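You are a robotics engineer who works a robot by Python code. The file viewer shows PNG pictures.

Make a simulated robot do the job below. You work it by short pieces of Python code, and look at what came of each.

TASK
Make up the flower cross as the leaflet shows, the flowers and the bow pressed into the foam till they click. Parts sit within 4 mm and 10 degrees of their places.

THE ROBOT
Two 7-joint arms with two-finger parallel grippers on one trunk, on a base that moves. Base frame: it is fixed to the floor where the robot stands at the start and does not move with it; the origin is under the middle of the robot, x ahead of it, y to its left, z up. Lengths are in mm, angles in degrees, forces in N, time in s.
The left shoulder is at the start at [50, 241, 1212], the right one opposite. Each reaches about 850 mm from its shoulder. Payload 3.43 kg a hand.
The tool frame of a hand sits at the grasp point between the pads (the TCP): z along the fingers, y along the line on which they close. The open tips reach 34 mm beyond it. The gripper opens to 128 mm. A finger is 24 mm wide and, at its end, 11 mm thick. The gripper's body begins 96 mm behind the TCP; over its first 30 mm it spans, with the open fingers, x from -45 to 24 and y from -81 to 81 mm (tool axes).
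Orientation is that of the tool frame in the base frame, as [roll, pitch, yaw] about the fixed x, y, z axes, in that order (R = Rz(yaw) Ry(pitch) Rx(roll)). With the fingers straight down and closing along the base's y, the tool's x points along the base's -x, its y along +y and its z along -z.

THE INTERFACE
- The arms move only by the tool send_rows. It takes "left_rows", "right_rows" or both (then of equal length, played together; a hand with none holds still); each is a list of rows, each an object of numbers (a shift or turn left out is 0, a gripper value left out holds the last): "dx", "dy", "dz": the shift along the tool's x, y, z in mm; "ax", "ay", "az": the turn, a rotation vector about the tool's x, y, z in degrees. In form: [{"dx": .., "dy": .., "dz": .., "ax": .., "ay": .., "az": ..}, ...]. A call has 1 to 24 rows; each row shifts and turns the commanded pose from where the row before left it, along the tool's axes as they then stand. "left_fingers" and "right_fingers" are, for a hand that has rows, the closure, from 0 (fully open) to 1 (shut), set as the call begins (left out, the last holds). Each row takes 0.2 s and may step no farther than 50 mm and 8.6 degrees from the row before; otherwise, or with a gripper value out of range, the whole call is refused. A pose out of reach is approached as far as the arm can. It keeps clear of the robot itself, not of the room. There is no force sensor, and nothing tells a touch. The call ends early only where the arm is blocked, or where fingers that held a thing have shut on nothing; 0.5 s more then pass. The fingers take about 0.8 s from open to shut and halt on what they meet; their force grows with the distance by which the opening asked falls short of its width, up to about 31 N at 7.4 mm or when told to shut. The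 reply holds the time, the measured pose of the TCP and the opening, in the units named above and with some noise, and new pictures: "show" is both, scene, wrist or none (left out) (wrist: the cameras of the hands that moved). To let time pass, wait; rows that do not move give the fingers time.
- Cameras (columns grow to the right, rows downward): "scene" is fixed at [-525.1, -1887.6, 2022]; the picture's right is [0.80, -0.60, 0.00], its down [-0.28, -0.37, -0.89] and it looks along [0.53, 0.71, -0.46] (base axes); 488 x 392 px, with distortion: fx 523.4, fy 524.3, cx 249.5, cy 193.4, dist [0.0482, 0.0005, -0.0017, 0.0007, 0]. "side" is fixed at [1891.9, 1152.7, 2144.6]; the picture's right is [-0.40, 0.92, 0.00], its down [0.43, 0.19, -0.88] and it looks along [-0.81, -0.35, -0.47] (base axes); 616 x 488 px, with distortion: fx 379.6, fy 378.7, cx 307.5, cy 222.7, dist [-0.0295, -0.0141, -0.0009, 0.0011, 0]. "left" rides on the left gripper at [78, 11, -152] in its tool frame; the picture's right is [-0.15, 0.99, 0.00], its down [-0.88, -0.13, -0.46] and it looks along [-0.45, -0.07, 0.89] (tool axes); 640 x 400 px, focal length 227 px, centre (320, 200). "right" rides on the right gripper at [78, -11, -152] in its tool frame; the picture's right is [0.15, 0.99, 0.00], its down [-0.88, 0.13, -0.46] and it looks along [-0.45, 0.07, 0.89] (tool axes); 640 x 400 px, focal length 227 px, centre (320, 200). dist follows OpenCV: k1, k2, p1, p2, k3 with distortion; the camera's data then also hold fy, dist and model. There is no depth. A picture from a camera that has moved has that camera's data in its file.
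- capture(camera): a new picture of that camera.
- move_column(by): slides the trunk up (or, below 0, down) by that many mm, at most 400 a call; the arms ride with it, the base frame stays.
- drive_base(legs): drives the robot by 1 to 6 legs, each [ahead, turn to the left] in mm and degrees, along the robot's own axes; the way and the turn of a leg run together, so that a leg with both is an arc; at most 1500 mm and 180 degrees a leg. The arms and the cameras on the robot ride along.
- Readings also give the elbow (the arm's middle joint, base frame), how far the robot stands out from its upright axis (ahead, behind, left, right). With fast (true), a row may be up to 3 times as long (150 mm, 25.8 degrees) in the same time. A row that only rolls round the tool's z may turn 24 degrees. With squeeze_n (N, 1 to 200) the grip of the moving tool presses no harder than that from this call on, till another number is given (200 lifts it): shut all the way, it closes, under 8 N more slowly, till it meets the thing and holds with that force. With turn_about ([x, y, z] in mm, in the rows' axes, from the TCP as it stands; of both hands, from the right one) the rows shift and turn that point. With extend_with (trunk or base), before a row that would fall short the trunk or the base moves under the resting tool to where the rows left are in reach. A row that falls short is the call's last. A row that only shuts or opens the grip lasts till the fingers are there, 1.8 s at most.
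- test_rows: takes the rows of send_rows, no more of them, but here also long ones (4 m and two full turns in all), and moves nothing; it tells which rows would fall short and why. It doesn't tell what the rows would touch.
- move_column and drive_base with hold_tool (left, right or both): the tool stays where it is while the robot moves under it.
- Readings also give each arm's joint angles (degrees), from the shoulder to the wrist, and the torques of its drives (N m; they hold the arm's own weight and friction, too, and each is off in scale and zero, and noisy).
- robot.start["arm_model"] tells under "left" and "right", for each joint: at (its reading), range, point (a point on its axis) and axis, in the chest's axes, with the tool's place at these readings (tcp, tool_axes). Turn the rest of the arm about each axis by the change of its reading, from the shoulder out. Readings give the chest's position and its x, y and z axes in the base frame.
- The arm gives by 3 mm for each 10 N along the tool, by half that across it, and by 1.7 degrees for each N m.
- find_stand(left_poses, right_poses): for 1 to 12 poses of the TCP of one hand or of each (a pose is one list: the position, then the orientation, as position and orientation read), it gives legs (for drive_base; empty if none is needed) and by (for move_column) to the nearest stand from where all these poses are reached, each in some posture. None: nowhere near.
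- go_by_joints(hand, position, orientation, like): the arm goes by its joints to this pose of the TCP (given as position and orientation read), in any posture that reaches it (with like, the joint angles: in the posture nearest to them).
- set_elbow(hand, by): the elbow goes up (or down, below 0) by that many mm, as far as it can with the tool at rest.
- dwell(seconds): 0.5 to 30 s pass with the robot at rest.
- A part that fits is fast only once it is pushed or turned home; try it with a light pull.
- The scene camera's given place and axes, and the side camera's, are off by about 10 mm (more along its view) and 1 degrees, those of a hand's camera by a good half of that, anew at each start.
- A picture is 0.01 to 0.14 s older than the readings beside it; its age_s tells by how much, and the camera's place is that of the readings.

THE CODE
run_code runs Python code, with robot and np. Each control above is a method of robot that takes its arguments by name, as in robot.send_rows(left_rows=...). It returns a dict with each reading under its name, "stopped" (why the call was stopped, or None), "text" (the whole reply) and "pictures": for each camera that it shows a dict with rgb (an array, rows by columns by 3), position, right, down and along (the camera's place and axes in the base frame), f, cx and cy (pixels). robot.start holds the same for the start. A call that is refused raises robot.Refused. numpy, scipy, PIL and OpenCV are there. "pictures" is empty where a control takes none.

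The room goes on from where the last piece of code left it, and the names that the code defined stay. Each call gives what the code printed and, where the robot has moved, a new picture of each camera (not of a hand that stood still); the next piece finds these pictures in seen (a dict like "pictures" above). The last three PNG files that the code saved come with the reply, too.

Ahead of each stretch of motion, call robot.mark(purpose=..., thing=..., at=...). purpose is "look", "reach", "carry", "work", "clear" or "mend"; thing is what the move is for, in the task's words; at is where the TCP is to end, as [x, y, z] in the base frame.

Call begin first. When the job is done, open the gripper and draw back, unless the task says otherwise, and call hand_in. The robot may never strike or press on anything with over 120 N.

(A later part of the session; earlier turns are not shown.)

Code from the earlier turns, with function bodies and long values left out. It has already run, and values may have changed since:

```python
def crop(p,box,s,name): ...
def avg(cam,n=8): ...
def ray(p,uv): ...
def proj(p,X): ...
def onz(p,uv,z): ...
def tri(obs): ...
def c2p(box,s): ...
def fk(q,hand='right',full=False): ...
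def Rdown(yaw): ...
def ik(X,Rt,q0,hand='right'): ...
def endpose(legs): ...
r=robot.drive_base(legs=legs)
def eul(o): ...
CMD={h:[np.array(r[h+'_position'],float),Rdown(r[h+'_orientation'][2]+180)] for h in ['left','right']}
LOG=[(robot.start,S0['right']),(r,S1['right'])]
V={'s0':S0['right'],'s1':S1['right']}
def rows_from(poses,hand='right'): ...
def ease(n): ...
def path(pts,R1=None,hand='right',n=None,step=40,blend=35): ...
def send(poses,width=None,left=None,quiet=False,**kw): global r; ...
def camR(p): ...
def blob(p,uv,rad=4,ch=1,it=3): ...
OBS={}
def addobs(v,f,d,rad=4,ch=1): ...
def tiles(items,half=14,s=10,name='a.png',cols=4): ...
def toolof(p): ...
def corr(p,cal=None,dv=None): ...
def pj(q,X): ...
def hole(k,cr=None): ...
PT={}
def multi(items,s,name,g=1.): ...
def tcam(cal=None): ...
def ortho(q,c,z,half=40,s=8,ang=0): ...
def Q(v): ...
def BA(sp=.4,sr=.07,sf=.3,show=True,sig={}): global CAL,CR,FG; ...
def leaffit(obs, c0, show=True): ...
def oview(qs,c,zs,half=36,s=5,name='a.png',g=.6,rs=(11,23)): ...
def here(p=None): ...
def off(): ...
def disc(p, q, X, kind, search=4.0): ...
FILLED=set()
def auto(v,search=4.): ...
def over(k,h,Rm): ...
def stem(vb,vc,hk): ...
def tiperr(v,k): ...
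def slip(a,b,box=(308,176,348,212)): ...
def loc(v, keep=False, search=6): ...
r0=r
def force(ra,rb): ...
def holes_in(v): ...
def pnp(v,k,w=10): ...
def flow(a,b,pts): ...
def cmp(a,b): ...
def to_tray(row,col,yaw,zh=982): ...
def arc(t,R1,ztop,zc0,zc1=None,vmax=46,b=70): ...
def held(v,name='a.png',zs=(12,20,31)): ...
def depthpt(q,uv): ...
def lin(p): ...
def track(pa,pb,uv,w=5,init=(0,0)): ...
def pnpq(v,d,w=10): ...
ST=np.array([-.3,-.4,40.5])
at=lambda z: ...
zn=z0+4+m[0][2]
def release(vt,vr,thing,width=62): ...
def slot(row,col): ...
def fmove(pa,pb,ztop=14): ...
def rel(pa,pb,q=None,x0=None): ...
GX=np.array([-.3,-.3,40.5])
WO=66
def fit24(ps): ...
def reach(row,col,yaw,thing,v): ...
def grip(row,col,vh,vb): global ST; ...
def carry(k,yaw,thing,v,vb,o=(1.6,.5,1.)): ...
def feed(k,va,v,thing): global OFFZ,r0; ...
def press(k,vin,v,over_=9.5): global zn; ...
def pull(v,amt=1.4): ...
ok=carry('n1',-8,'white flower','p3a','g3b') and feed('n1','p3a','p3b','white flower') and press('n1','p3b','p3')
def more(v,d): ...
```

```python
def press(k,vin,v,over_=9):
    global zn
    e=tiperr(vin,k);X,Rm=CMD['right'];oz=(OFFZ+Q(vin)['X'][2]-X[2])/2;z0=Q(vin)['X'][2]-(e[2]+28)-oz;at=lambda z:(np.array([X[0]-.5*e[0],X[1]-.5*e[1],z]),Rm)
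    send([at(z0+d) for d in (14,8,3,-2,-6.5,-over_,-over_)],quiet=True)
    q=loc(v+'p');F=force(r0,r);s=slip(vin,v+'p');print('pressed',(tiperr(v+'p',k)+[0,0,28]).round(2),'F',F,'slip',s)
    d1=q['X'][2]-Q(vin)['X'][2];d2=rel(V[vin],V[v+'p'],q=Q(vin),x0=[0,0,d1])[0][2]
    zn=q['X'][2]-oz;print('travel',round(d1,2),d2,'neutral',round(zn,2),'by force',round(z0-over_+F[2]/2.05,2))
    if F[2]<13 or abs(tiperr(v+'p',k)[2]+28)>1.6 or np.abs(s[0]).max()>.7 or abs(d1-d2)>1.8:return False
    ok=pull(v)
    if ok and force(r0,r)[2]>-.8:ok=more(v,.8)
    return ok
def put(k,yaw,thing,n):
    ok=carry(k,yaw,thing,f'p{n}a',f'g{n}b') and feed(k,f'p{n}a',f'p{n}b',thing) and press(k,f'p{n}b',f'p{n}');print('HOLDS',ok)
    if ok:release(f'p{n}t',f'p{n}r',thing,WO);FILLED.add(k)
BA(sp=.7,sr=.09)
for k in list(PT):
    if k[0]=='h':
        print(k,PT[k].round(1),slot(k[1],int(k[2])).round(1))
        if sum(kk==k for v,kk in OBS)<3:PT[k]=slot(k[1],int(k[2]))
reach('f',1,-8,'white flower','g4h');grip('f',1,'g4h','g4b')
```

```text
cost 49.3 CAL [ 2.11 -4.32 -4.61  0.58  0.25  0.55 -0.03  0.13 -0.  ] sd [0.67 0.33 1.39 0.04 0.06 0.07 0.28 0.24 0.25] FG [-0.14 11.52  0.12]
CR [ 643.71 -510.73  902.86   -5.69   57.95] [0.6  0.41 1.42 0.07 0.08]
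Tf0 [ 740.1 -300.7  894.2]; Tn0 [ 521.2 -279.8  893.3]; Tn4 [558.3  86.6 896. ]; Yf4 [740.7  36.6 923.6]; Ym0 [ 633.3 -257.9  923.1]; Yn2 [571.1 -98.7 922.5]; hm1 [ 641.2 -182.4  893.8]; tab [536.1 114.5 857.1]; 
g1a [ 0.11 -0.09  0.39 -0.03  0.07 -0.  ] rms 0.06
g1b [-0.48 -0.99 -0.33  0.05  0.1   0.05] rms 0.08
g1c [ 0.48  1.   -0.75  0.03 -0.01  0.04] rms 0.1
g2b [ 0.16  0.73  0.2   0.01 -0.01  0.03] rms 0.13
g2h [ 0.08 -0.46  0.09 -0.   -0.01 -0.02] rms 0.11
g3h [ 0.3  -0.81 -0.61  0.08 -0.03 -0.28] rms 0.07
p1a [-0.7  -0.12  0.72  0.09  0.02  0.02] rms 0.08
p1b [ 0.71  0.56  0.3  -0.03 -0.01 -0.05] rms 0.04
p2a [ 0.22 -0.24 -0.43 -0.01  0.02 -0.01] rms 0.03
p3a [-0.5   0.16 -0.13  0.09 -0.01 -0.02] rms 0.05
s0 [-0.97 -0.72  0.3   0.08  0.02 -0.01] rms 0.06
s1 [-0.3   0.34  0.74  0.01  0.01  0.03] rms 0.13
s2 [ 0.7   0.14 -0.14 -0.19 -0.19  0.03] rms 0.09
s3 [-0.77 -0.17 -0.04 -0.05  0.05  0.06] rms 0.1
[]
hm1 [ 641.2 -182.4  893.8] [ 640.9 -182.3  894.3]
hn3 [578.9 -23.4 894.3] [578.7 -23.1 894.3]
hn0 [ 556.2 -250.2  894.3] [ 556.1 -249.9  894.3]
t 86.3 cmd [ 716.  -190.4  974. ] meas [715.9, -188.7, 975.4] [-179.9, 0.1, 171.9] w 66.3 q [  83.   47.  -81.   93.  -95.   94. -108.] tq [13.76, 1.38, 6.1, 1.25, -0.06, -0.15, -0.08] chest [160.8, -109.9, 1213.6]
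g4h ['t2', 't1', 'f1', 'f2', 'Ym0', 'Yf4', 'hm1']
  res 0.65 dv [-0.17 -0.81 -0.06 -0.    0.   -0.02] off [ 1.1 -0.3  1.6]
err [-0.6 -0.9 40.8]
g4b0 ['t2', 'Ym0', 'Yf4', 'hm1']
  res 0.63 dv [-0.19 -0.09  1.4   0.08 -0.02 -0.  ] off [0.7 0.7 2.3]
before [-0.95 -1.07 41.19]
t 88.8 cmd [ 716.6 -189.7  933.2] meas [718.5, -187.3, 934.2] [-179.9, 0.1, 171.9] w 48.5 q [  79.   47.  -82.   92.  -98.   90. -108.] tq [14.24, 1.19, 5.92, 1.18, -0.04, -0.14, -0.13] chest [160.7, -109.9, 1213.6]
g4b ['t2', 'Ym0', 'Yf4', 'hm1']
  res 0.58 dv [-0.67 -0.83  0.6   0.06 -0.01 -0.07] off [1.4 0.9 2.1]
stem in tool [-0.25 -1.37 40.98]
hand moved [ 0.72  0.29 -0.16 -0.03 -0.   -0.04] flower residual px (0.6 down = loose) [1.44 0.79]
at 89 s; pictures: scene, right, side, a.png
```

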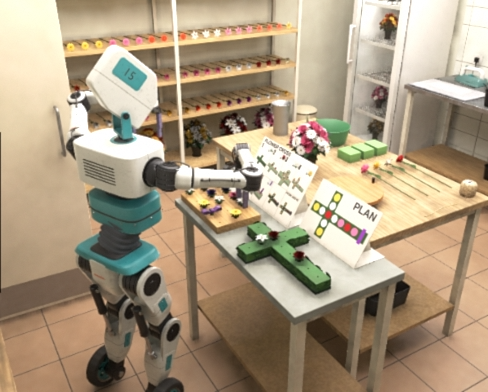

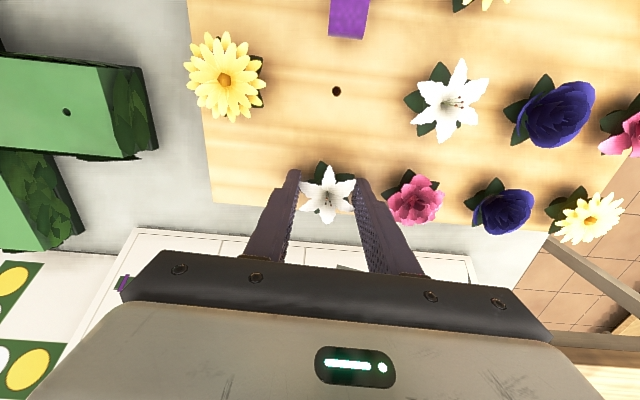

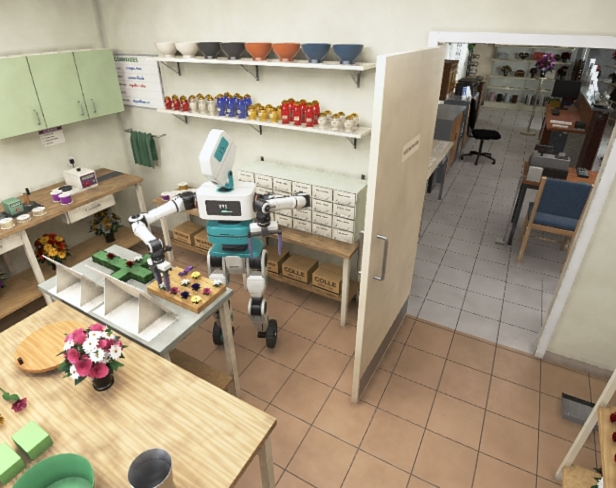

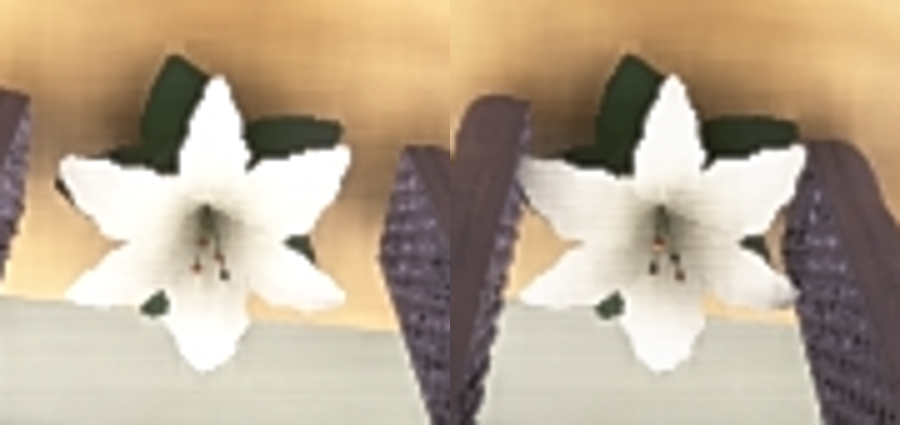

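```python
def fixST(vb):
    global ST
    d=fmove(V[vb+'0'],V[vb]);tc=tcam();p0=np.r_[ST[:2],14];ST=ST+onz(tc,pj(tc,p0)+d,14)-p0;print('stem in tool',ST.round(2))
fixST('g4b');print(slip('g3b','g4b'))
put('f1',-8,'white flower',4)
```

```text
hand moved [ 0.72  0.29 -0.16 -0.03 -0.   -0.04] flower residual px (0.6 down = loose) [1.44 0.79]
stem in tool [-0.81 -0.08 40.98]
(array([-0.2,  0.2]), 0.99)
t 92.1 cmd [ 699.  -516.8  978.8] meas [700.2, -517.1, 980.0] [-179.9, 0.1, 171.9] w 48.5 q [  79.   89.  -78.   91.  -90.   91. -151.] tq [6.86, 3.21, 5.7, 0.7, -0.02, -0.2, -0.1] chest [160.7, -109.9, 1213.6]
p4a ['t2', 't1', 'b1', 'b2', 'b4', 'b5', 'hf1']
  res 0.25 dv [-0.54  0.22  0.14  0.08  0.01 -0.04] off [ 1.  -0.8  2. ]
tip err [-0.31 -1.51  8.97] slip (array([0., 0.]), 0.99)
p4b ['t2', 't1', 'b1', 'b2', 'f2']
  res 0.17 dv [-0.31 -0.41  0.3   0.05  0.03 -0.04] off [ 1.3 -0.2  1.5]
fed [-0.01  0.19 -9.48] give -0.48 slip (array([0., 0.]), 1.0) F [ 0.4  0.4 -1.9]
p4p ['t2', 't1', 'b1', 'b2', 'f2']
  res 0.06 dv [-0.03 -0.73  0.65  0.01  0.01  0.  ] off [ 1.3 -0.5 10.2]
pressed [ 0.28 -0.1  -0.51] F [-2.  -1.  16.6] slip (array([0., 0.]), 1.0)
travel -19.03 -19.55 neutral 941.59 by force 941.2
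pulled: moved (array([ 0.03,  0.01,  0.02, -0.01,  0.04,  0.  ]), 124, 0.04) F [ 1.6 -1.5 -1.2] w 48.5
HOLDS True
width 66.5
hand moved [-0.94  0.97  1.18  0.02 -0.01  0.03] flower residual px (0.6 down = loose) [0.01 0.07]
at 97 s; pictures: scene, right, side
```

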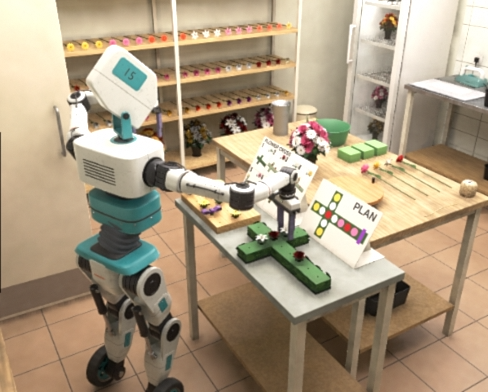

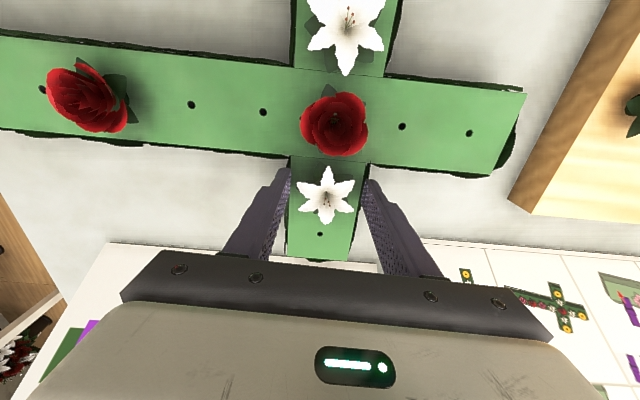

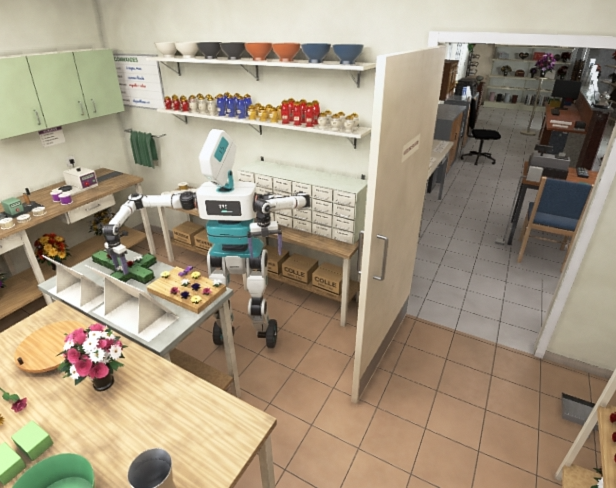

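```python
def reach(row,col,yaw,thing,v):
    Rm=Rdown(yaw);g=slot(row,col)-Rm@GX;t=g-[1.4,0,0];t[2]=973
    robot.mark(purpose='reach',thing=thing,at=[float(a) for a in g.round()])
    ps=fit24(arc(t,Rm,1008,980));tt=robot.test_rows(right_rows=rows_from(ps))['text'];assert tt.startswith('every'),tt
    send(ps,width=WO)
    q=loc(v,keep=True);print('err',(q['X']+q['Rt']@GX-slot(row,col)).round(1))
carry.__defaults__=((1.3,-.2,1.8),)
GX=np.array([-.3,-.1,40.5])
def take(row,col,yaw,thing,n):
    reach(row,col,yaw,thing,f'g{n}h');grip(row,col,f'g{n}h',f'g{n}b');fixST(f'g{n}b')
take('m',2,-66,'white flower',5)
```

```text
t 100.5 cmd [ 647.  -106.4  973. ] meas [648.0, -105.2, 973.0] [179.9, 0.3, 114.2] w 66.5 q [ 85.  37. -84. 101. -94.  94. -32.] tq [13.84, 1.01, 5.94, 1.23, -0.06, -0.24, -0.17] chest [161.4, -109.0, 1211.9]
g5h ['Yn2', 'Yf4', 'hn3', 'hn0', 'hf1']
  res 0.33 dv [ 0.26  0.12  1.45 -0.06  0.05 -0.07] off [2.2 1.1 1.3]
err [ 0.9  1.  39.5]
g5b0 ['Yn2', 'Yf4', 'hn3', 'hn0']
  res 0.47 dv [ 0.45  0.61  0.64 -0.04  0.04 -0.02] off [2.1 0.9 1.6]
before [-0.22 -0.1  40.82]
t 103.2 cmd [ 646.2 -107.2  933.5] meas [647.5, -106.4, 934.1] [179.9, 0.2, 114.2] w 47.4 q [ 81.  38. -86. 101. -98.  90. -32.] tq [14.08, 0.7, 5.97, 1.2, -0.04, -0.12, -0.15] chest [161.3, -109.0, 1211.9]
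g5b ['Yn2', 'Yf4', 'hn3', 'hn0']
  res 0.72 dv [ 0.48  0.64  0.77 -0.01  0.04 -0.03] off [2.1 0.9 1.4]
stem in tool [-0.21 -0.15 40.57]
hand moved [ 0.02 -0.02 -0.31  0.   -0.01 -0.02] flower residual px (0.6 down = loose) [-0.06 -0.09]
hand moved [ 0.02 -0.02 -0.31  0.   -0.01 -0.02] flower residual px (0.6 down = loose) [-0.06 -0.09]
stem in tool [-0.14 -0.21 40.57]
at 103 s; pictures: scene, right, side, a.png
```

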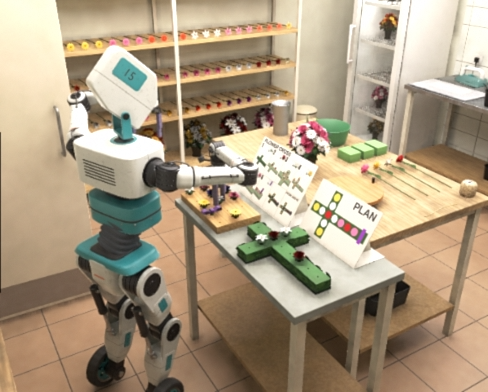

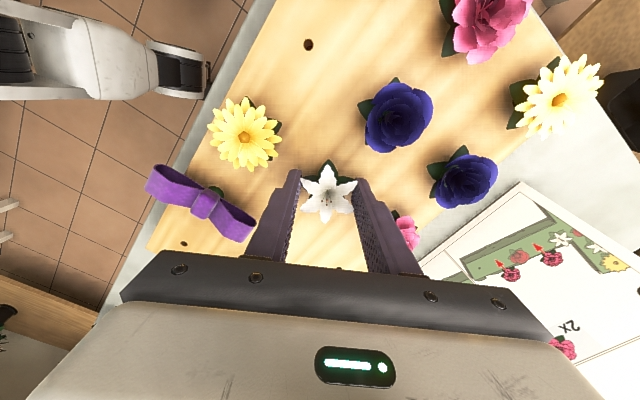

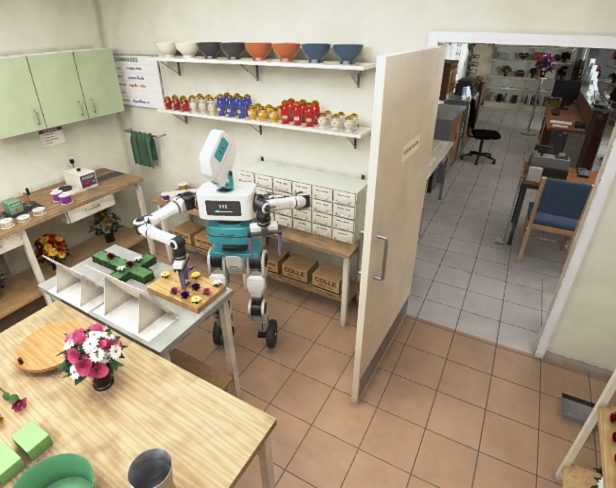

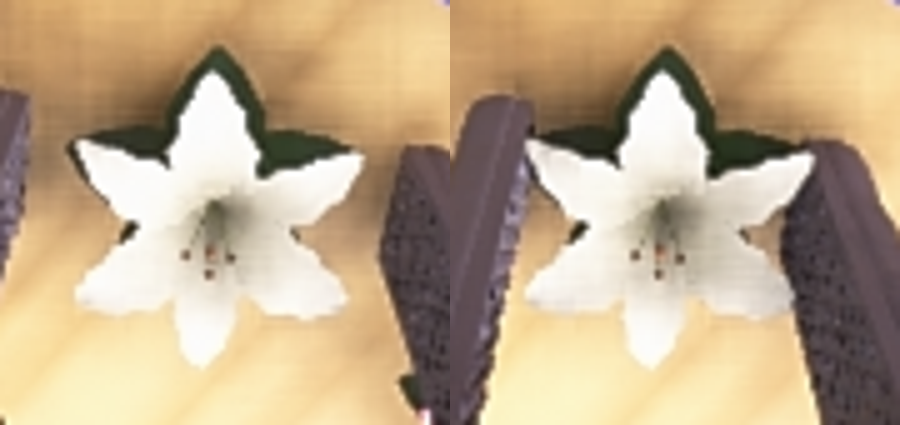

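```python
put('b1',-66,'white flower',5)
```

```text
t 107.2 cmd [ 636.8 -568.   977.6] meas [637.7, -566.5, 977.9] [-179.8, 0.1, 113.7] w 47.4 q [ 83. 103. -84.  99. -89.  89. -98.] tq [4.38, 1.43, 6.07, 0.02, 0.07, -0.1, -0.2] chest [161.3, -109.0, 1212.4]
p5a ['t1', 'n2', 'f2']
  res 0.04 dv [-0.03  0.63 -0.03  0.01 -0.01  0.05] off [1.6 1.7 0.3]
tip err [0.26 1.63 6.46] slip (array([0., 0.]), 0.98)
p5a2 ['t1', 'n2', 'f2']
  res 0.05 dv [ 0.11  0.14  0.78  0.02 -0.01 -0.04] off [2.5 1.6 1.5]
tip err [0.95 0.25 5.24]
p5b ['t1', 'n2', 'f2']
  res 0.05 dv [ 0.11  0.47  0.79  0.03  0.01 -0.01] off [2.6 1.2 2.6]
fed [ 0.44 -0.26 -7.95] give 1.05 slip (array([0., 0.]), 0.99) F [-0.2  0.3 -0.5]
p5p ['t1', 'n2', 'f2']
  res 0.05 dv [ 0.14  1.03 -0.04  0.   -0.02  0.03] off [ 2.2  1.1 11.2]
pressed [-0.03 -0.25  0.17] F [-4.3 -0.5 21.7] slip (array([0., 0.]), 1.0)
travel -19.89 -20.08 neutral 941.57 by force 942.99
pulled: moved (array([-0.  , -0.03,  0.02,  0.06,  0.04,  0.05]), 127, 0.06) F [-0.1  1.7 -3.2] w 47.4
HOLDS True
width 66.1
hand moved [ 0.96 -0.92  1.08 -0.03 -0.06 -0.02] flower residual px (0.6 down = loose) [0.   0.02]
at 113 s; pictures: scene, right, side
```

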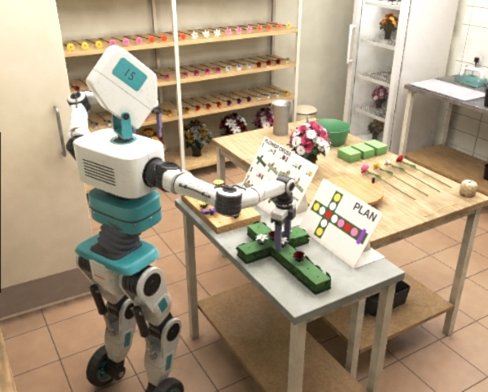

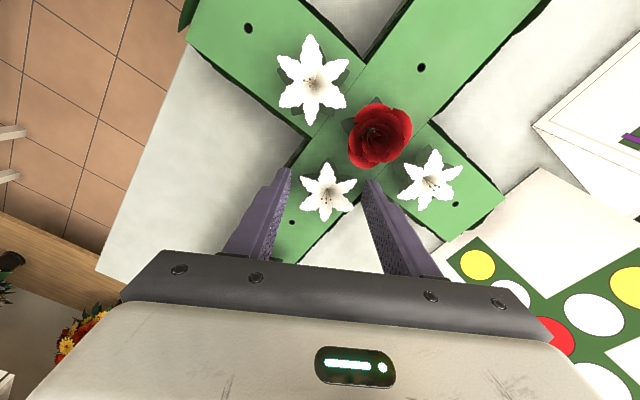

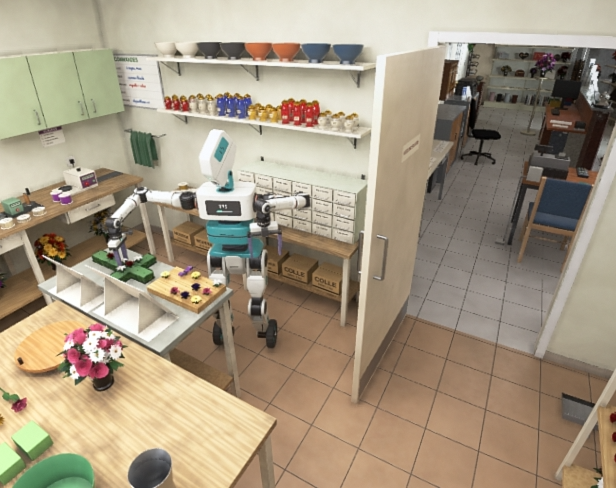

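```python
carry.__defaults__=((1.6,.5,1.3),)
take('n',4,-66,'white flower',6);print(slip('g5b','g6b'))
```

```text
t 117.3 cmd [584.8  52.8 973. ] meas [586.3, 52.5, 972.6] [179.9, 0.0, 113.8] w 66.1 q [ 86.   9. -86.  84. -94.  94. -19.] tq [15.34, 0.5, 6.04, 0.83, -0.03, -0.18, -0.18] chest [161.0, -109.9, 1211.3]
g6h []
off [ 2.1 -0.4  0.2]
err [ 0.9 -0.5 38.4]
g6b0 []
off [2.2 1.1 1. ]
before [-1.51 -0.89 41.27]
t 119.9 cmd [584.1  53.2 934.6] meas [586.2, 55.6, 935.4] [179.9, 0.0, 113.8] w 47.3 q [ 83.   9. -88.  84. -97.  90. -20.] tq [15.15, -0.07, 5.94, 1.19, -0.07, -0.13, -0.15] chest [161.0, -109.8, 1211.3]
g6b []
off [2.1 1.  0.7]
stem in tool [-1.48 -0.77 40.96]
hand moved [ 0.41 -0.28 -0.62 -0.   -0.01 -0.01] flower residual px (0.6 down = loose) [2.01 0.61]
hand moved [ 0.41 -0.28 -0.62 -0.   -0.01 -0.01] flower residual px (0.6 down = loose) [2.01 0.61]
stem in tool [-1.8   0.98 40.96]
(array([-0.2,  1.6]), 0.99)
at 120 s; pictures: scene, right, side, a.png
```

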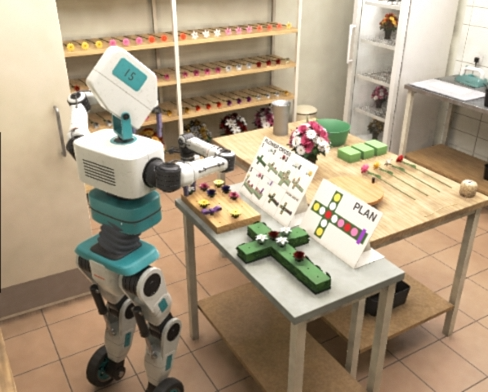

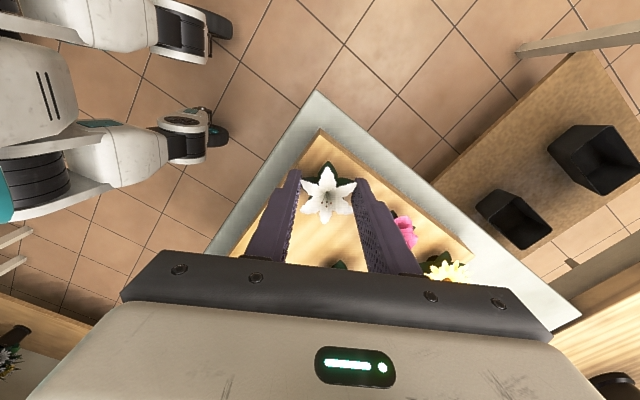

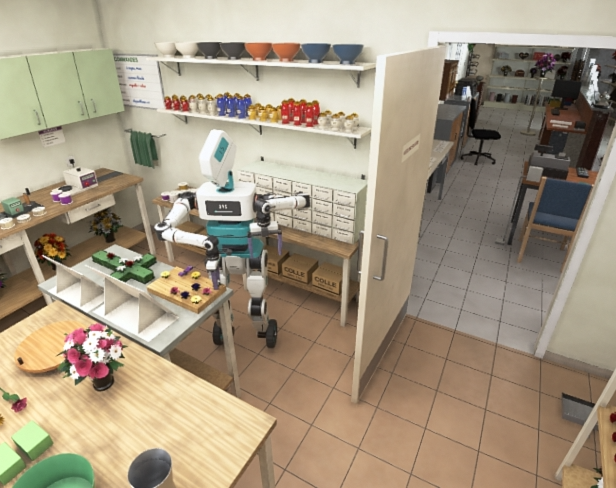

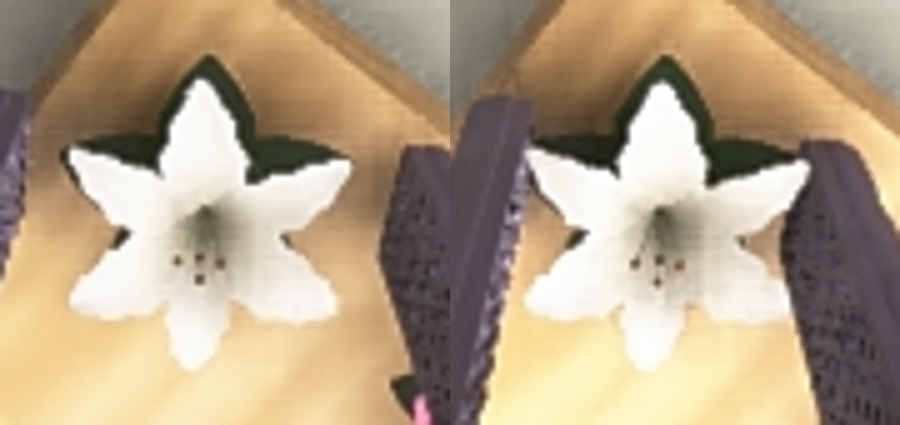

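```python
ST=np.array([-1.7,-.2,40.9]);put('t1',-66,'white flower',6)
```

```text
t 123.9 cmd [ 647.3 -451.9  978.5] meas [648.9, -451.1, 978.4] [179.8, 0.1, 113.8] w 47.3 q [ 78.  93. -78. 110. -90.  90. -77.] tq [6.45, 3.06, 5.67, 0.48, 0.06, -0.17, -0.18] chest [161.6, -110.5, 1213.1]
p6a ['t2', 'n2']
  res 0.06 dv [ 0.54  1.19  0.16  0.02 -0.01 -0.  ] off [3.2 1.3 0.3]
tip err [1.88 0.62 7.  ] slip (array([0., 0.]), 0.98)
p6a2 ['t2', 'n2']
  res 0.02 dv [-0.16  0.73 -0.36  0.02 -0.01 -0.01] off [2.9 1.2 1.1]
tip err [-0.02  0.09  4.79]
p6b ['t2', 'n2']
  res 0.09 dv [ 0.35  0.92  0.65  0.02  0.   -0.07] off [2.7 0.6 2.8]
fed [ 0.07 -0.52 -7.26] give 1.74 slip (array([0., 0.]), 1.0) F [1.  0.6 0.2]
p6p ['t2', 'n2']
  res 0.05 dv [0.41 1.03 0.27 0.01 0.   0.  ] off [ 2.5  1.1 11.6]
pressed [ 0.26 -0.14  0.65] F [-1.3 -3.7 19.8] slip (array([0., 0.]), 1.0)
travel -20.11 -21.98 neutral 942.42 by force 942.45
HOLDS False
at 128 s; pictures: scene, right, side
```

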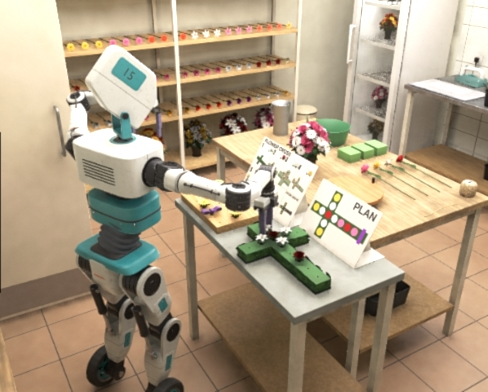

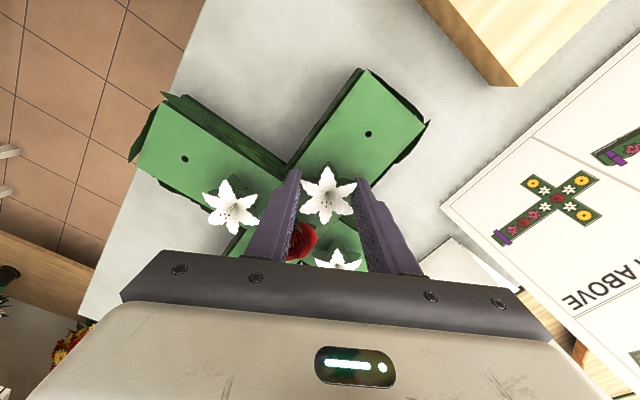

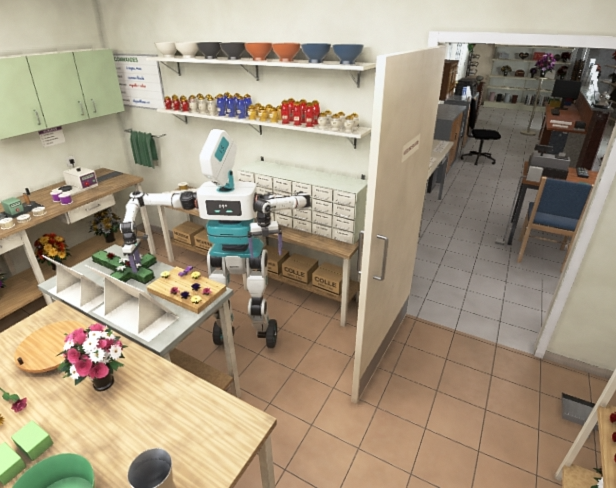

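```python
ok=pull('p6')
if ok and force(r0,r)[2]>-.8:ok=more('p6',.8)
if ok:release('p6t','p6r','white flower',WO);FILLED.add('t1')
print(ok)
```

```text
pulled: moved (array([ 0.05, -0.04,  0.06,  0.24,  0.35,  0.14]), 119, 0.06) F [ 1.3 -0.7 -4. ] w 47.5
width 66.3
hand moved [-0.65 -0.32  0.05  0.12  0.43  0.09] flower residual px (0.6 down = loose) [-0.12 -0.1 ]
True
at 130 s; pictures: scene, right, side
```

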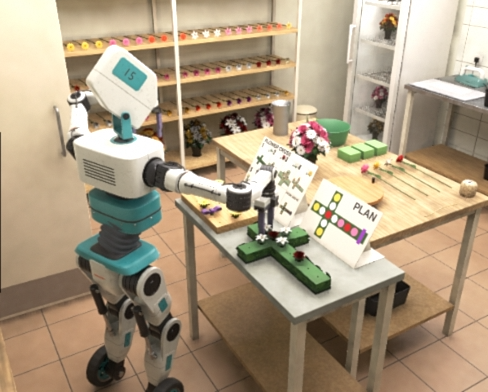

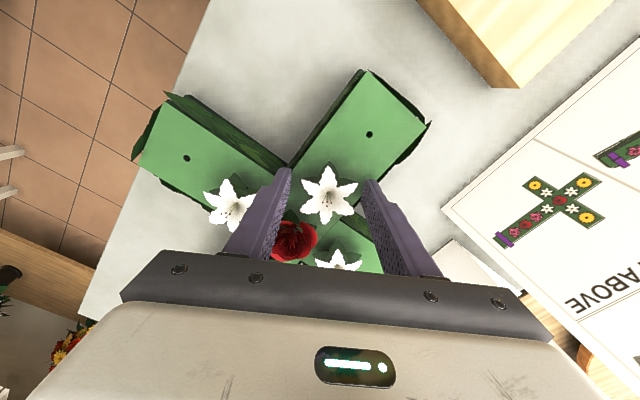

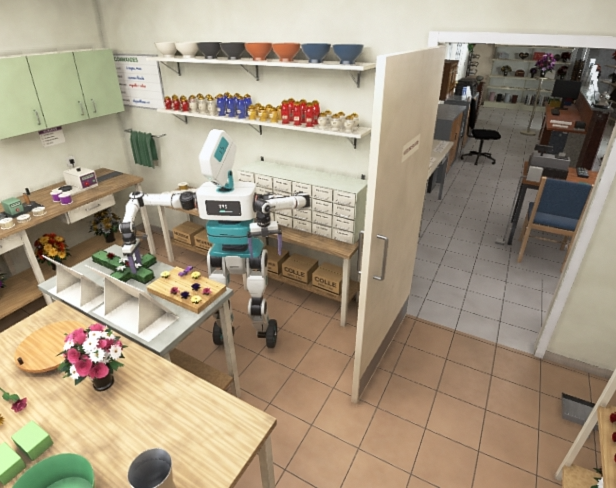

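```python
for rr,p in LOG[-6:]:print(rr['time'],rr['chest position'],rr['right_position'],rr['right_orientation'],rr['right_joint angles'],rr['right_joint torques'])
print(CMD['right'][0])
loc('p6s')
# same lily model, same hand yaw: compare the two seats through the pictures
for a,ka,b,kb in [('p5p','b1','p6p','t1'),('p5p','b1','p6s','t1'),('p3p','n1','p4p','f1')]:
    qa,qb=Q(a),Q(b);out=[]
    for u,v,z in [(328,165,920),(326,203,930),(325,219,923),(307,180,923),(352,183,923),(304,209,923)]:
        e=pj(qb,onz(qa,(u,v),z+8)-hole(ka)+hole(kb))-(u,v);s=track(V[a],V[b],(u,v),4,e);out.append(s-e)
    print(a,b,np.round(out,2).tolist(),np.median(out,0))
```

```text
123.9 [161.6, -110.5, 1213.1] [648.9, -451.1, 978.4] [179.8, 0.1, 113.8] [77.8, 92.8, -77.9, 109.9, -89.7, 89.5, -77.4] [6.45, 3.06, 5.67, 0.48, 0.06, -0.17, -0.18]
124.8 [161.5, -110.4, 1213.1] [647.8, -450.0, 976.5] [179.9, 0.0, 113.8] [77.5, 93.1, -78.1, 110.2, -89.7, 89.1, -77.3] [6.2, 3.2, 5.64, 0.46, -0.03, -0.24, -0.19]
126.1 [161.5, -110.4, 1213.1] [647.1, -451.9, 963.9] [179.7, 0.1, 113.8] [76.1, 93.2, -79.2, 110.2, -90.5, 86.7, -77.5] [5.79, 3.63, 5.26, 0.6, -0.04, 0.07, -0.12]
127.6 [159.1, -109.3, 1213.5] [647.2, -451.0, 944.1] [179.4, 0.6, 113.9] [73.7, 92.8, -80.7, 110.1, -92.3, 82.9, -77.0] [0.67, -0.07, -0.09, 0.96, 0.64, -0.73, -0.1]
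128.9 [161.0, -110.5, 1212.0] [647.3, -451.2, 944.1] [179.6, 0.2, 114.0] [73.7, 93.0, -80.3, 110.2, -91.7, 83.2, -77.3] [7.1, 3.7, 6.07, 0.85, 0.34, 0.24, -0.06]
129.7 [160.7, -110.2, 1212.1] [647.1, -451.1, 944.3] [-179.9, -0.1, 114.0] [73.7, 92.7, -80.3, 109.8, -91.5, 83.6, -77.5] [7.06, 2.78, 5.85, 0.26, -0.13, -0.07, -0.09]
[ 645.82614919 -452.24069467  943.82426967]
p6s ['t2', 'n2']
  res 0.04 dv [ 0.34  1.03  0.06  0.02 -0.01 -0.02] off [2.3 0.8 0.9]
p5p p6p [[0.04, 0.04], [-0.07, 0.13], [-0.41, -0.06], [0.14, -0.31], [0.06, 0.15], [-0.42, -0.21]] [-0.01484448 -0.01091638]
p5p p6s [[0.14, -0.21], [-0.04, -0.21], [-0.37, -0.06], [-0.05, -0.55], [-0.01, 0.28], [-0.26, -0.19]] [-0.04453416 -0.20043439]
p3p p4p [[0.04, 0.25], [0.24, -0.06], [0.27, -0.35], [0.35, 0.06], [0.01, -0.02], [0.58, -0.01]] [ 0.25587844 -0.01533243]
at 130 s; pictures: none, as the robot has not moved
```

```python
def press(k,vin,v,over_=9):
    global zn
    e=tiperr(vin,k);X,Rm=CMD['right'];oz=(OFFZ+Q(vin)['X'][2]-X[2]+1.2)/3;z0=Q(vin)['X'][2]-(e[2]+28)-oz;at=lambda z:(np.array([X[0]-.5*e[0],X[1]-.5*e[1],z]),Rm)
    send([at(z0+d) for d in (14,8,3,-2,-6.5,-over_,-over_)],quiet=True)
    q=loc(v+'p');F=force(r0,r);s=slip(vin,v+'p');print('pressed',(tiperr(v+'p',k)+[0,0,28]).round(2),'F',F,'slip',s)
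    zn=q['X'][2]-oz;print('neutral',round(zn,2),'by force',round(z0-over_+F[2]/2.05,2))
    if F[2]<13 or abs(tiperr(v+'p',k)[2]+28)>1.6 or np.abs(s[0]).max()>.7:return False
    ok=pull(v)
    if ok and force(r0,r)[2]>-.8:ok=more(v,.8)
    return ok
take('m',0,-15,'yellow flower',7)
```

```text
t 132.3 cmd [ 631.7 -257.7  973. ] meas [632.8, -254.8, 973.3] [-179.8, 0.0, 165.0] w 66.3 q [ 82.  65. -81. 117. -92.  93. -94.] tq [10.35, 1.78, 5.38, 0.89, -0.03, -0.2, -0.14] chest [160.1, -109.6, 1212.6]
g7h ['t2', 'b2', 'n2', 'Ym0', 'Yn2', 'Yf4', 'hm1', 'hn3', 'hn0', 'hm2']
  res 0.6 dv [ 0.25 -1.36  0.23  0.14  0.15  0.06] off [2.8 1.  1. ]
err [ 1.2  0.9 39.2]
g7b0 ['t2', 'Ym0', 'Yn2', 'hm1', 'hn3', 'hn0', 'hm2']
  res 1.08 dv [-0.18  0.12  1.14  0.12  0.05  0.09] off [ 1.6 -0.4  1.9]
before [-0.75  1.22 41.36]
t 135.2 cmd [ 630.9 -257.5  933.8] meas [632.3, -256.8, 935.5] [-179.8, 0.0, 164.9] w 47.8 q [ 78.  66. -83. 117. -97.  88. -94.] tq [10.7, 2.03, 5.47, 1.18, -0.02, -0.11, -0.14] chest [159.9, -109.7, 1212.6]
g7b ['t2', 'Yn2', 'hm1', 'hn3', 'hn0', 'hm2']
  res 1.5 dv [ 0.05 -0.14  0.15  0.01  0.03  0.03] off [ 1.9 -0.6  1.3]
stem in tool [-0.47  0.42 40.74]
hand moved [ 0.5   0.66 -0.72  0.01  0.    0.01] flower residual px (0.6 down = loose) [-0.87  0.17]
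hand moved [ 0.5   0.66 -0.72  0.01  0.    0.01] flower residual px (0.6 down = loose) [-0.87  0.17]
stem in tool [-0.73 -0.28 40.74]
at 135 s; pictures: scene, right, side, a.png
```

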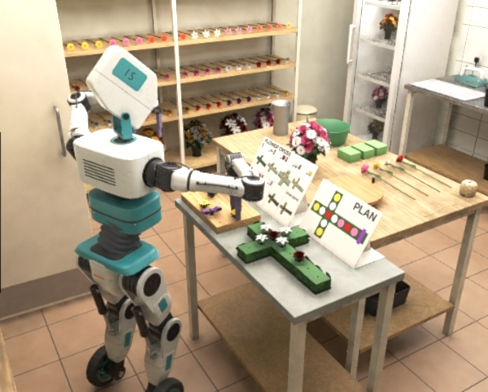

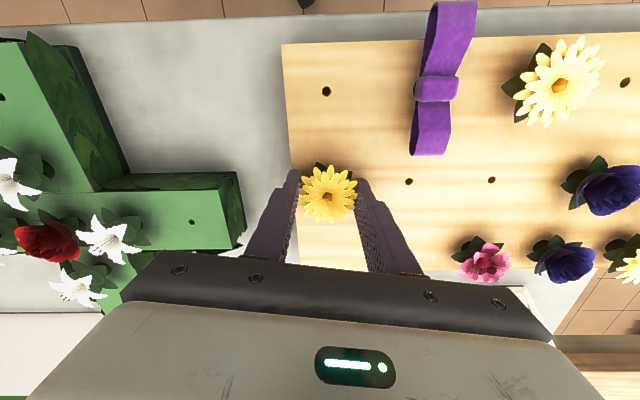

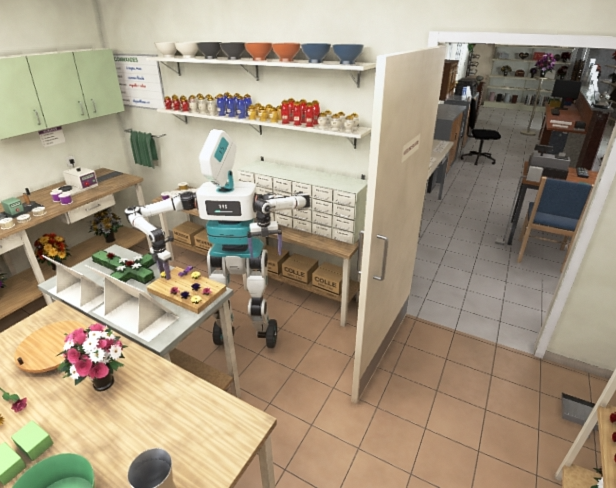

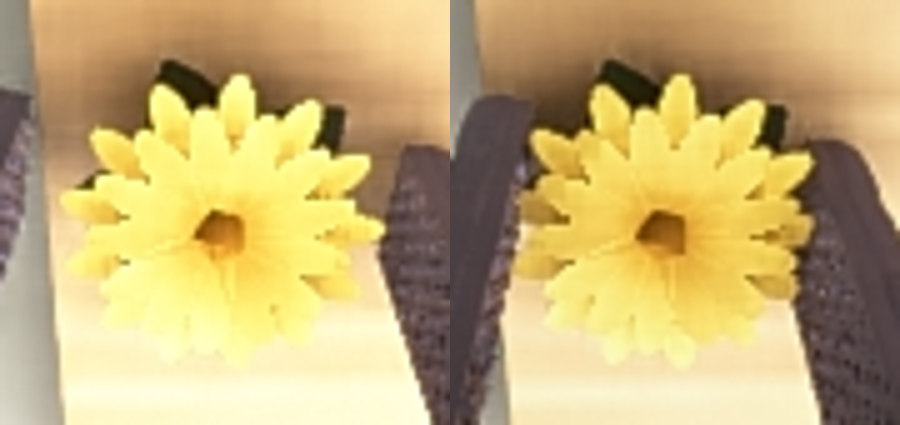

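```python
put('n2',-15,'yellow flower',7)
```

```text
t 138.3 cmd [ 526.2 -499.3  978.3] meas [527.1, -499.4, 977.7] [-179.8, 0.1, 165.0] w 47.8 q [  85.  119.  -87.  129.  -89.   88. -135.] tq [1.46, 1.61, 4.98, 0.46, -0.02, -0.15, -0.19] chest [160.6, -109.4, 1213.6]
p7a ['b5', 'hm1', 'hn0', 'hf1', 'hm0']
  res 0.19 dv [ 0.33  0.45  0.55  0.02  0.09 -0.02] off [2.  0.6 1. ]
tip err [ 0.33 -0.12  7.67] slip (array([0., 0.]), 0.98)
p7b ['b5', 'hm1', 'hn0', 'hf1', 'hm0']
  res 0.15 dv [-0.34  0.1   0.54 -0.    0.09 -0.04] off [2.  0.8 1.1]
fed [ 0.12  0.09 -8.88] give 0.12 slip (array([0., 0.]), 1.0) F [-0.4  0.   1.8]
p7p ['b5', 'hm1', 'hn0', 'hf1', 'hm0']
  res 0.17 dv [-0.06  0.01  0.86  0.01  0.08 -0.03] off [ 1.5  1.  10.3]
pressed [-0.21  0.29  0.23] F [-2.9 -0.7 20.2] slip (array([0. , 0.2]), 0.99)
neutral 942.73 by force 943.36
pulled: moved (array([-0.15, -0.14,  2.05, -0.01,  0.04,  0.05]), 72, 0.1) F [ 0.7  0.1 -1.9] w 47.8
HOLDS False
at 143 s; pictures: scene, right, side
```

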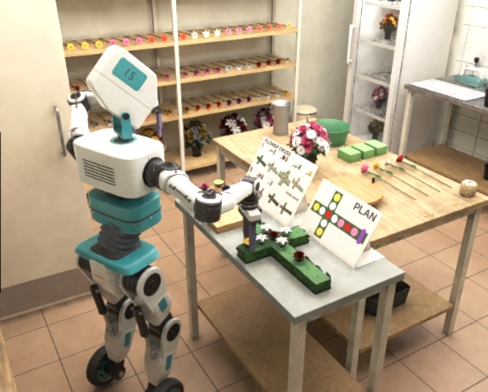

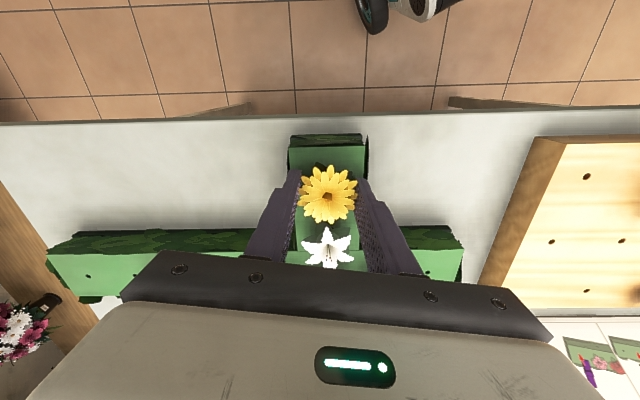

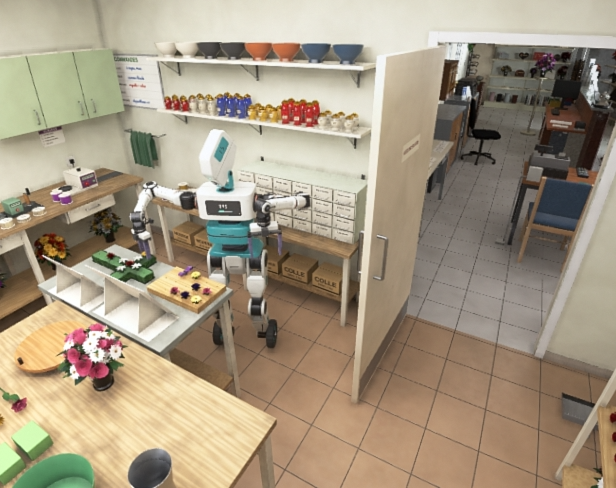

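```python
q=Q('p7p');pp=[(327,247),(87,276),(587,177),(552,242),(622,240),(290,147),(363,146),(463,249),(47,250),(328,195),(432,276)]
for p_,f_,z in zip(pp,flow('p7p','p7t',pp),[925,903,894,894,894,903,903,903,903,930,903]):
    X=onz(q,p_,z);print(p_,f_.round(2),(pj(q,X-[0,0,1])-pj(q,X)).round(2))
for rr,p in LOG[-4:]:print(rr['time'],rr['chest position'],rr['right_position'],rr['right_orientation'],rr['right_joint angles'],rr['right_joint torques'])
print(CMD['right'][0])
```

```text
(327, 247) [ 0.24 -1.34] [-0.02 -0.66]
(87, 276) [ 1.42 -1.38] [ 0.77 -0.63]
(587, 177) [-2.3  -0.37] [-1.08 -0.38]
(552, 242) [-1.63 -0.79] [-0.81 -0.56]
(622, 240) [-1.99 -0.62] [-1.07 -0.55]
(290, 147) [ 0.53 -0.45] [ 0.15 -0.28]
(363, 146) [-0.11 -0.44] [-0.18 -0.28]
(463, 249) [-0.8  -0.88] [-0.51 -0.59]
(47, 250) [ 1.78 -1.25] [ 0.96 -0.58]
(328, 195) [ 0.02 -0.04] [-0.02 -0.52]
(432, 276) [-0.57 -0.46] [-0.37 -0.64]
138.3 [160.6, -109.4, 1213.6] [527.1, -499.4, 977.7] [-179.8, 0.1, 165.0] [85.3, 118.6, -86.7, 129.3, -88.9, 88.0, -135.0] [1.46, 1.61, 4.98, 0.46, -0.02, -0.15, -0.19]
139.7 [161.1, -109.3, 1213.2] [527.6, -498.2, 962.1] [-179.8, 0.0, 164.9] [85.6, 118.3, -90.4, 129.2, -91.2, 85.5, -134.7] [0.85, 0.68, 4.72, 0.55, -0.13, -0.22, -0.08]
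141.2 [158.2, -108.1, 1211.7] [526.0, -497.3, 943.2] [-179.8, 0.2, 164.7] [83.9, 117.7, -93.6, 128.6, -93.5, 81.2, -134.6] [-1.73, -0.24, 0.24, 0.43, -0.42, -0.99, -0.13]
142.7 [159.9, -108.7, 1212.3] [526.8, -497.9, 945.0] [-179.8, 0.1, 164.8] [83.7, 118.0, -92.7, 129.0, -93.1, 81.9, -134.5] [1.54, 1.08, 4.91, 0.8, -0.08, -0.04, -0.08]
[ 525.86554139 -499.24800103  944.13328754]
at 143 s; pictures: none, as the robot has not moved
```

```python
pull.__defaults__=(.9,)
def redo(k,thing,v):
    global r0,zn
    robot.mark(purpose='mend',thing=thing,at=[float(a) for a in over(k,0,CMD['right'][1]).round()])
    X,Rm=CMD['right'];at=lambda z:(np.array([X[0],X[1],z]),Rm);z0=zn
    send([at(z0+d) for d in (7,17,27,31,28,22,14,8,4,4,4)],quiet=True);V[v+'e']=avg('right',4);r0=r;m=rel(V[v+'p'],V[v+'e'],x0=[0,0,4]);print('above seat',m,slip(v+'p',v+'e'))
    assert m[0][2]<6
    robot.mark(purpose='work',thing=thing,at=[float(a) for a in over(k,0,Rm).round()])
    zn=z0+4-m[0][2];old=V[v+'p']
    send([at(zn+d) for d in (0,-4,-7.5,-9.5,-9.5)],quiet=True);V[v+'p']=avg('right',4);print('vs old seat',rel(old,V[v+'p']),force(r0,r),slip(v+'e',v+'p'))
    ok=pull(v);print('HOLDS',ok)
    if ok:release(v+'t',v+'r',thing,WO);FILLED.add(k)
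redo('n2','yellow flower','p7')
```

```text
above seat (array([-0.51, -0.  ,  4.94, -0.02,  0.05,  0.07]), 72, 0.14) (array([0., 0.]), 1.0)
vs old seat (array([ 0.04, -0.1 , -0.13,  0.  , -0.02, -0.01]), 72, 0.03) [-3.5 -1.9 25. ] (array([0., 0.]), 1.0)
pulled: moved (array([ 0.05, -0.12, -0.1 , -0.07, -0.01,  0.01]), 73, 0.05) F [ 0.2  0.3 -0.6] w 47.7
HOLDS True
width 65.7
hand moved [ 0.8  -0.66  0.14 -0.02 -0.02 -0.02] flower residual px (0.6 down = loose) [ 0.06 -0.08]
at 148 s; pictures: scene, right, side
```

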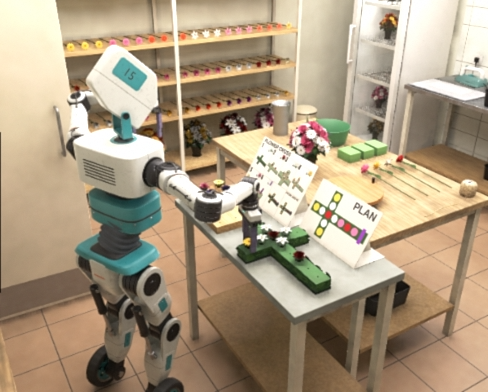

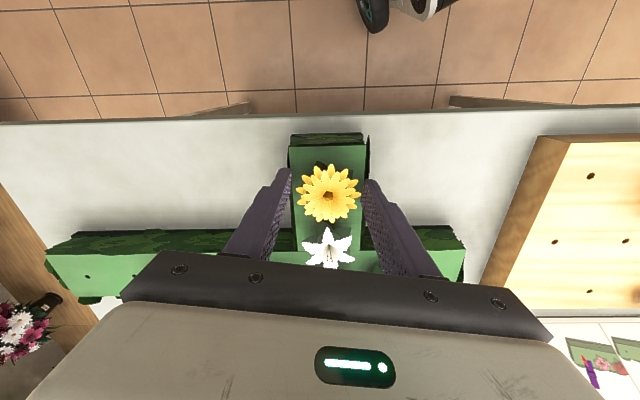

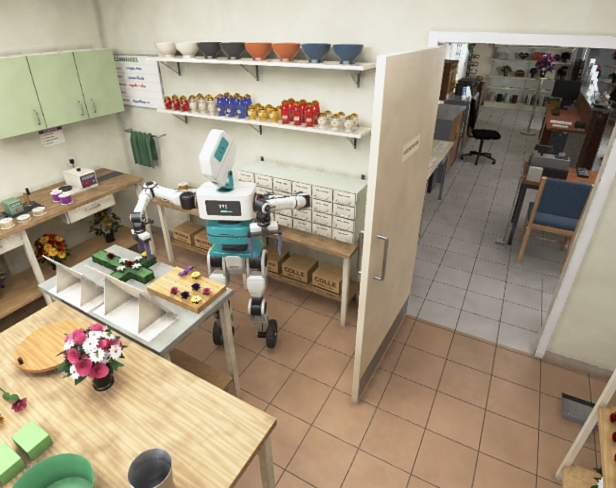

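```python
take('f',4,-30,'yellow flower',8)
def ycen(v):
    tc=dict(tcam());u,w=blob(V[v],(327.5,196),7,1);return u
print(ycen('g7b'),ycen('g8b'))
```

```text
t 152.3 cmd [739.1  36.8 973. ] meas [740.5, 39.7, 972.6] [-179.8, -0.1, 149.7] w 65.7 q [ 88.   3. -86.  45. -94.  92. -88.] tq [17.74, 0.54, 4.0, 1.24, -0.02, -0.09, -0.08] chest [161.1, -110.3, 1212.2]
g8h ['Yn2', 'Yf4', 'hm1', 'hn3', 'hf1', 'hm2', 'hm0']
  res 1.13 dv [-0.61 -0.67  0.53 -0.03 -0.05  0.03] off [1.7 0.3 1. ]
err [ 0.2  0.1 39.2]
g8b0 ['Yn2', 'Yf4', 'hm1', 'hf1', 'hm2']
  res 1.98 dv [-0.71 -0.3  -0.03 -0.16 -0.06 -0.1 ] off [ 1.9 -1.8  1.2]
before [ 0.96  1.55 40.74]
t 155.5 cmd [739.5  37.7 933.8] meas [740.9, 37.6, 935.4] [-179.9, -0.1, 149.7] w 47.5 q [ 84.   2. -87.  44. -96.  88. -89.] tq [17.82, -0.09, 3.95, 1.13, -0.04, -0.14, -0.13] chest [161.0, -110.3, 1212.2]
g8b ['Yn2', 'hm1', 'hf1', 'hm2']
  res 1.8 dv [-0.01 -0.62  0.11 -0.19 -0.1  -0.03] off [ 2.  -1.4  0.9]
stem in tool [ 0.89  0.05 40.43]
hand moved [ 0.8   1.54 -0.16  0.   -0.01 -0.04] flower residual px (0.6 down = loose) [0.7  0.22]
hand moved [ 0.8   1.54 -0.16  0.   -0.01 -0.04] flower residual px (0.6 down = loose) [0.7  0.22]
stem in tool [ 0.77  0.65 40.43]
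[327.33788347 196.11168276] [327.38010356 194.91503719]
at 156 s; pictures: scene, right, side, a.png
```

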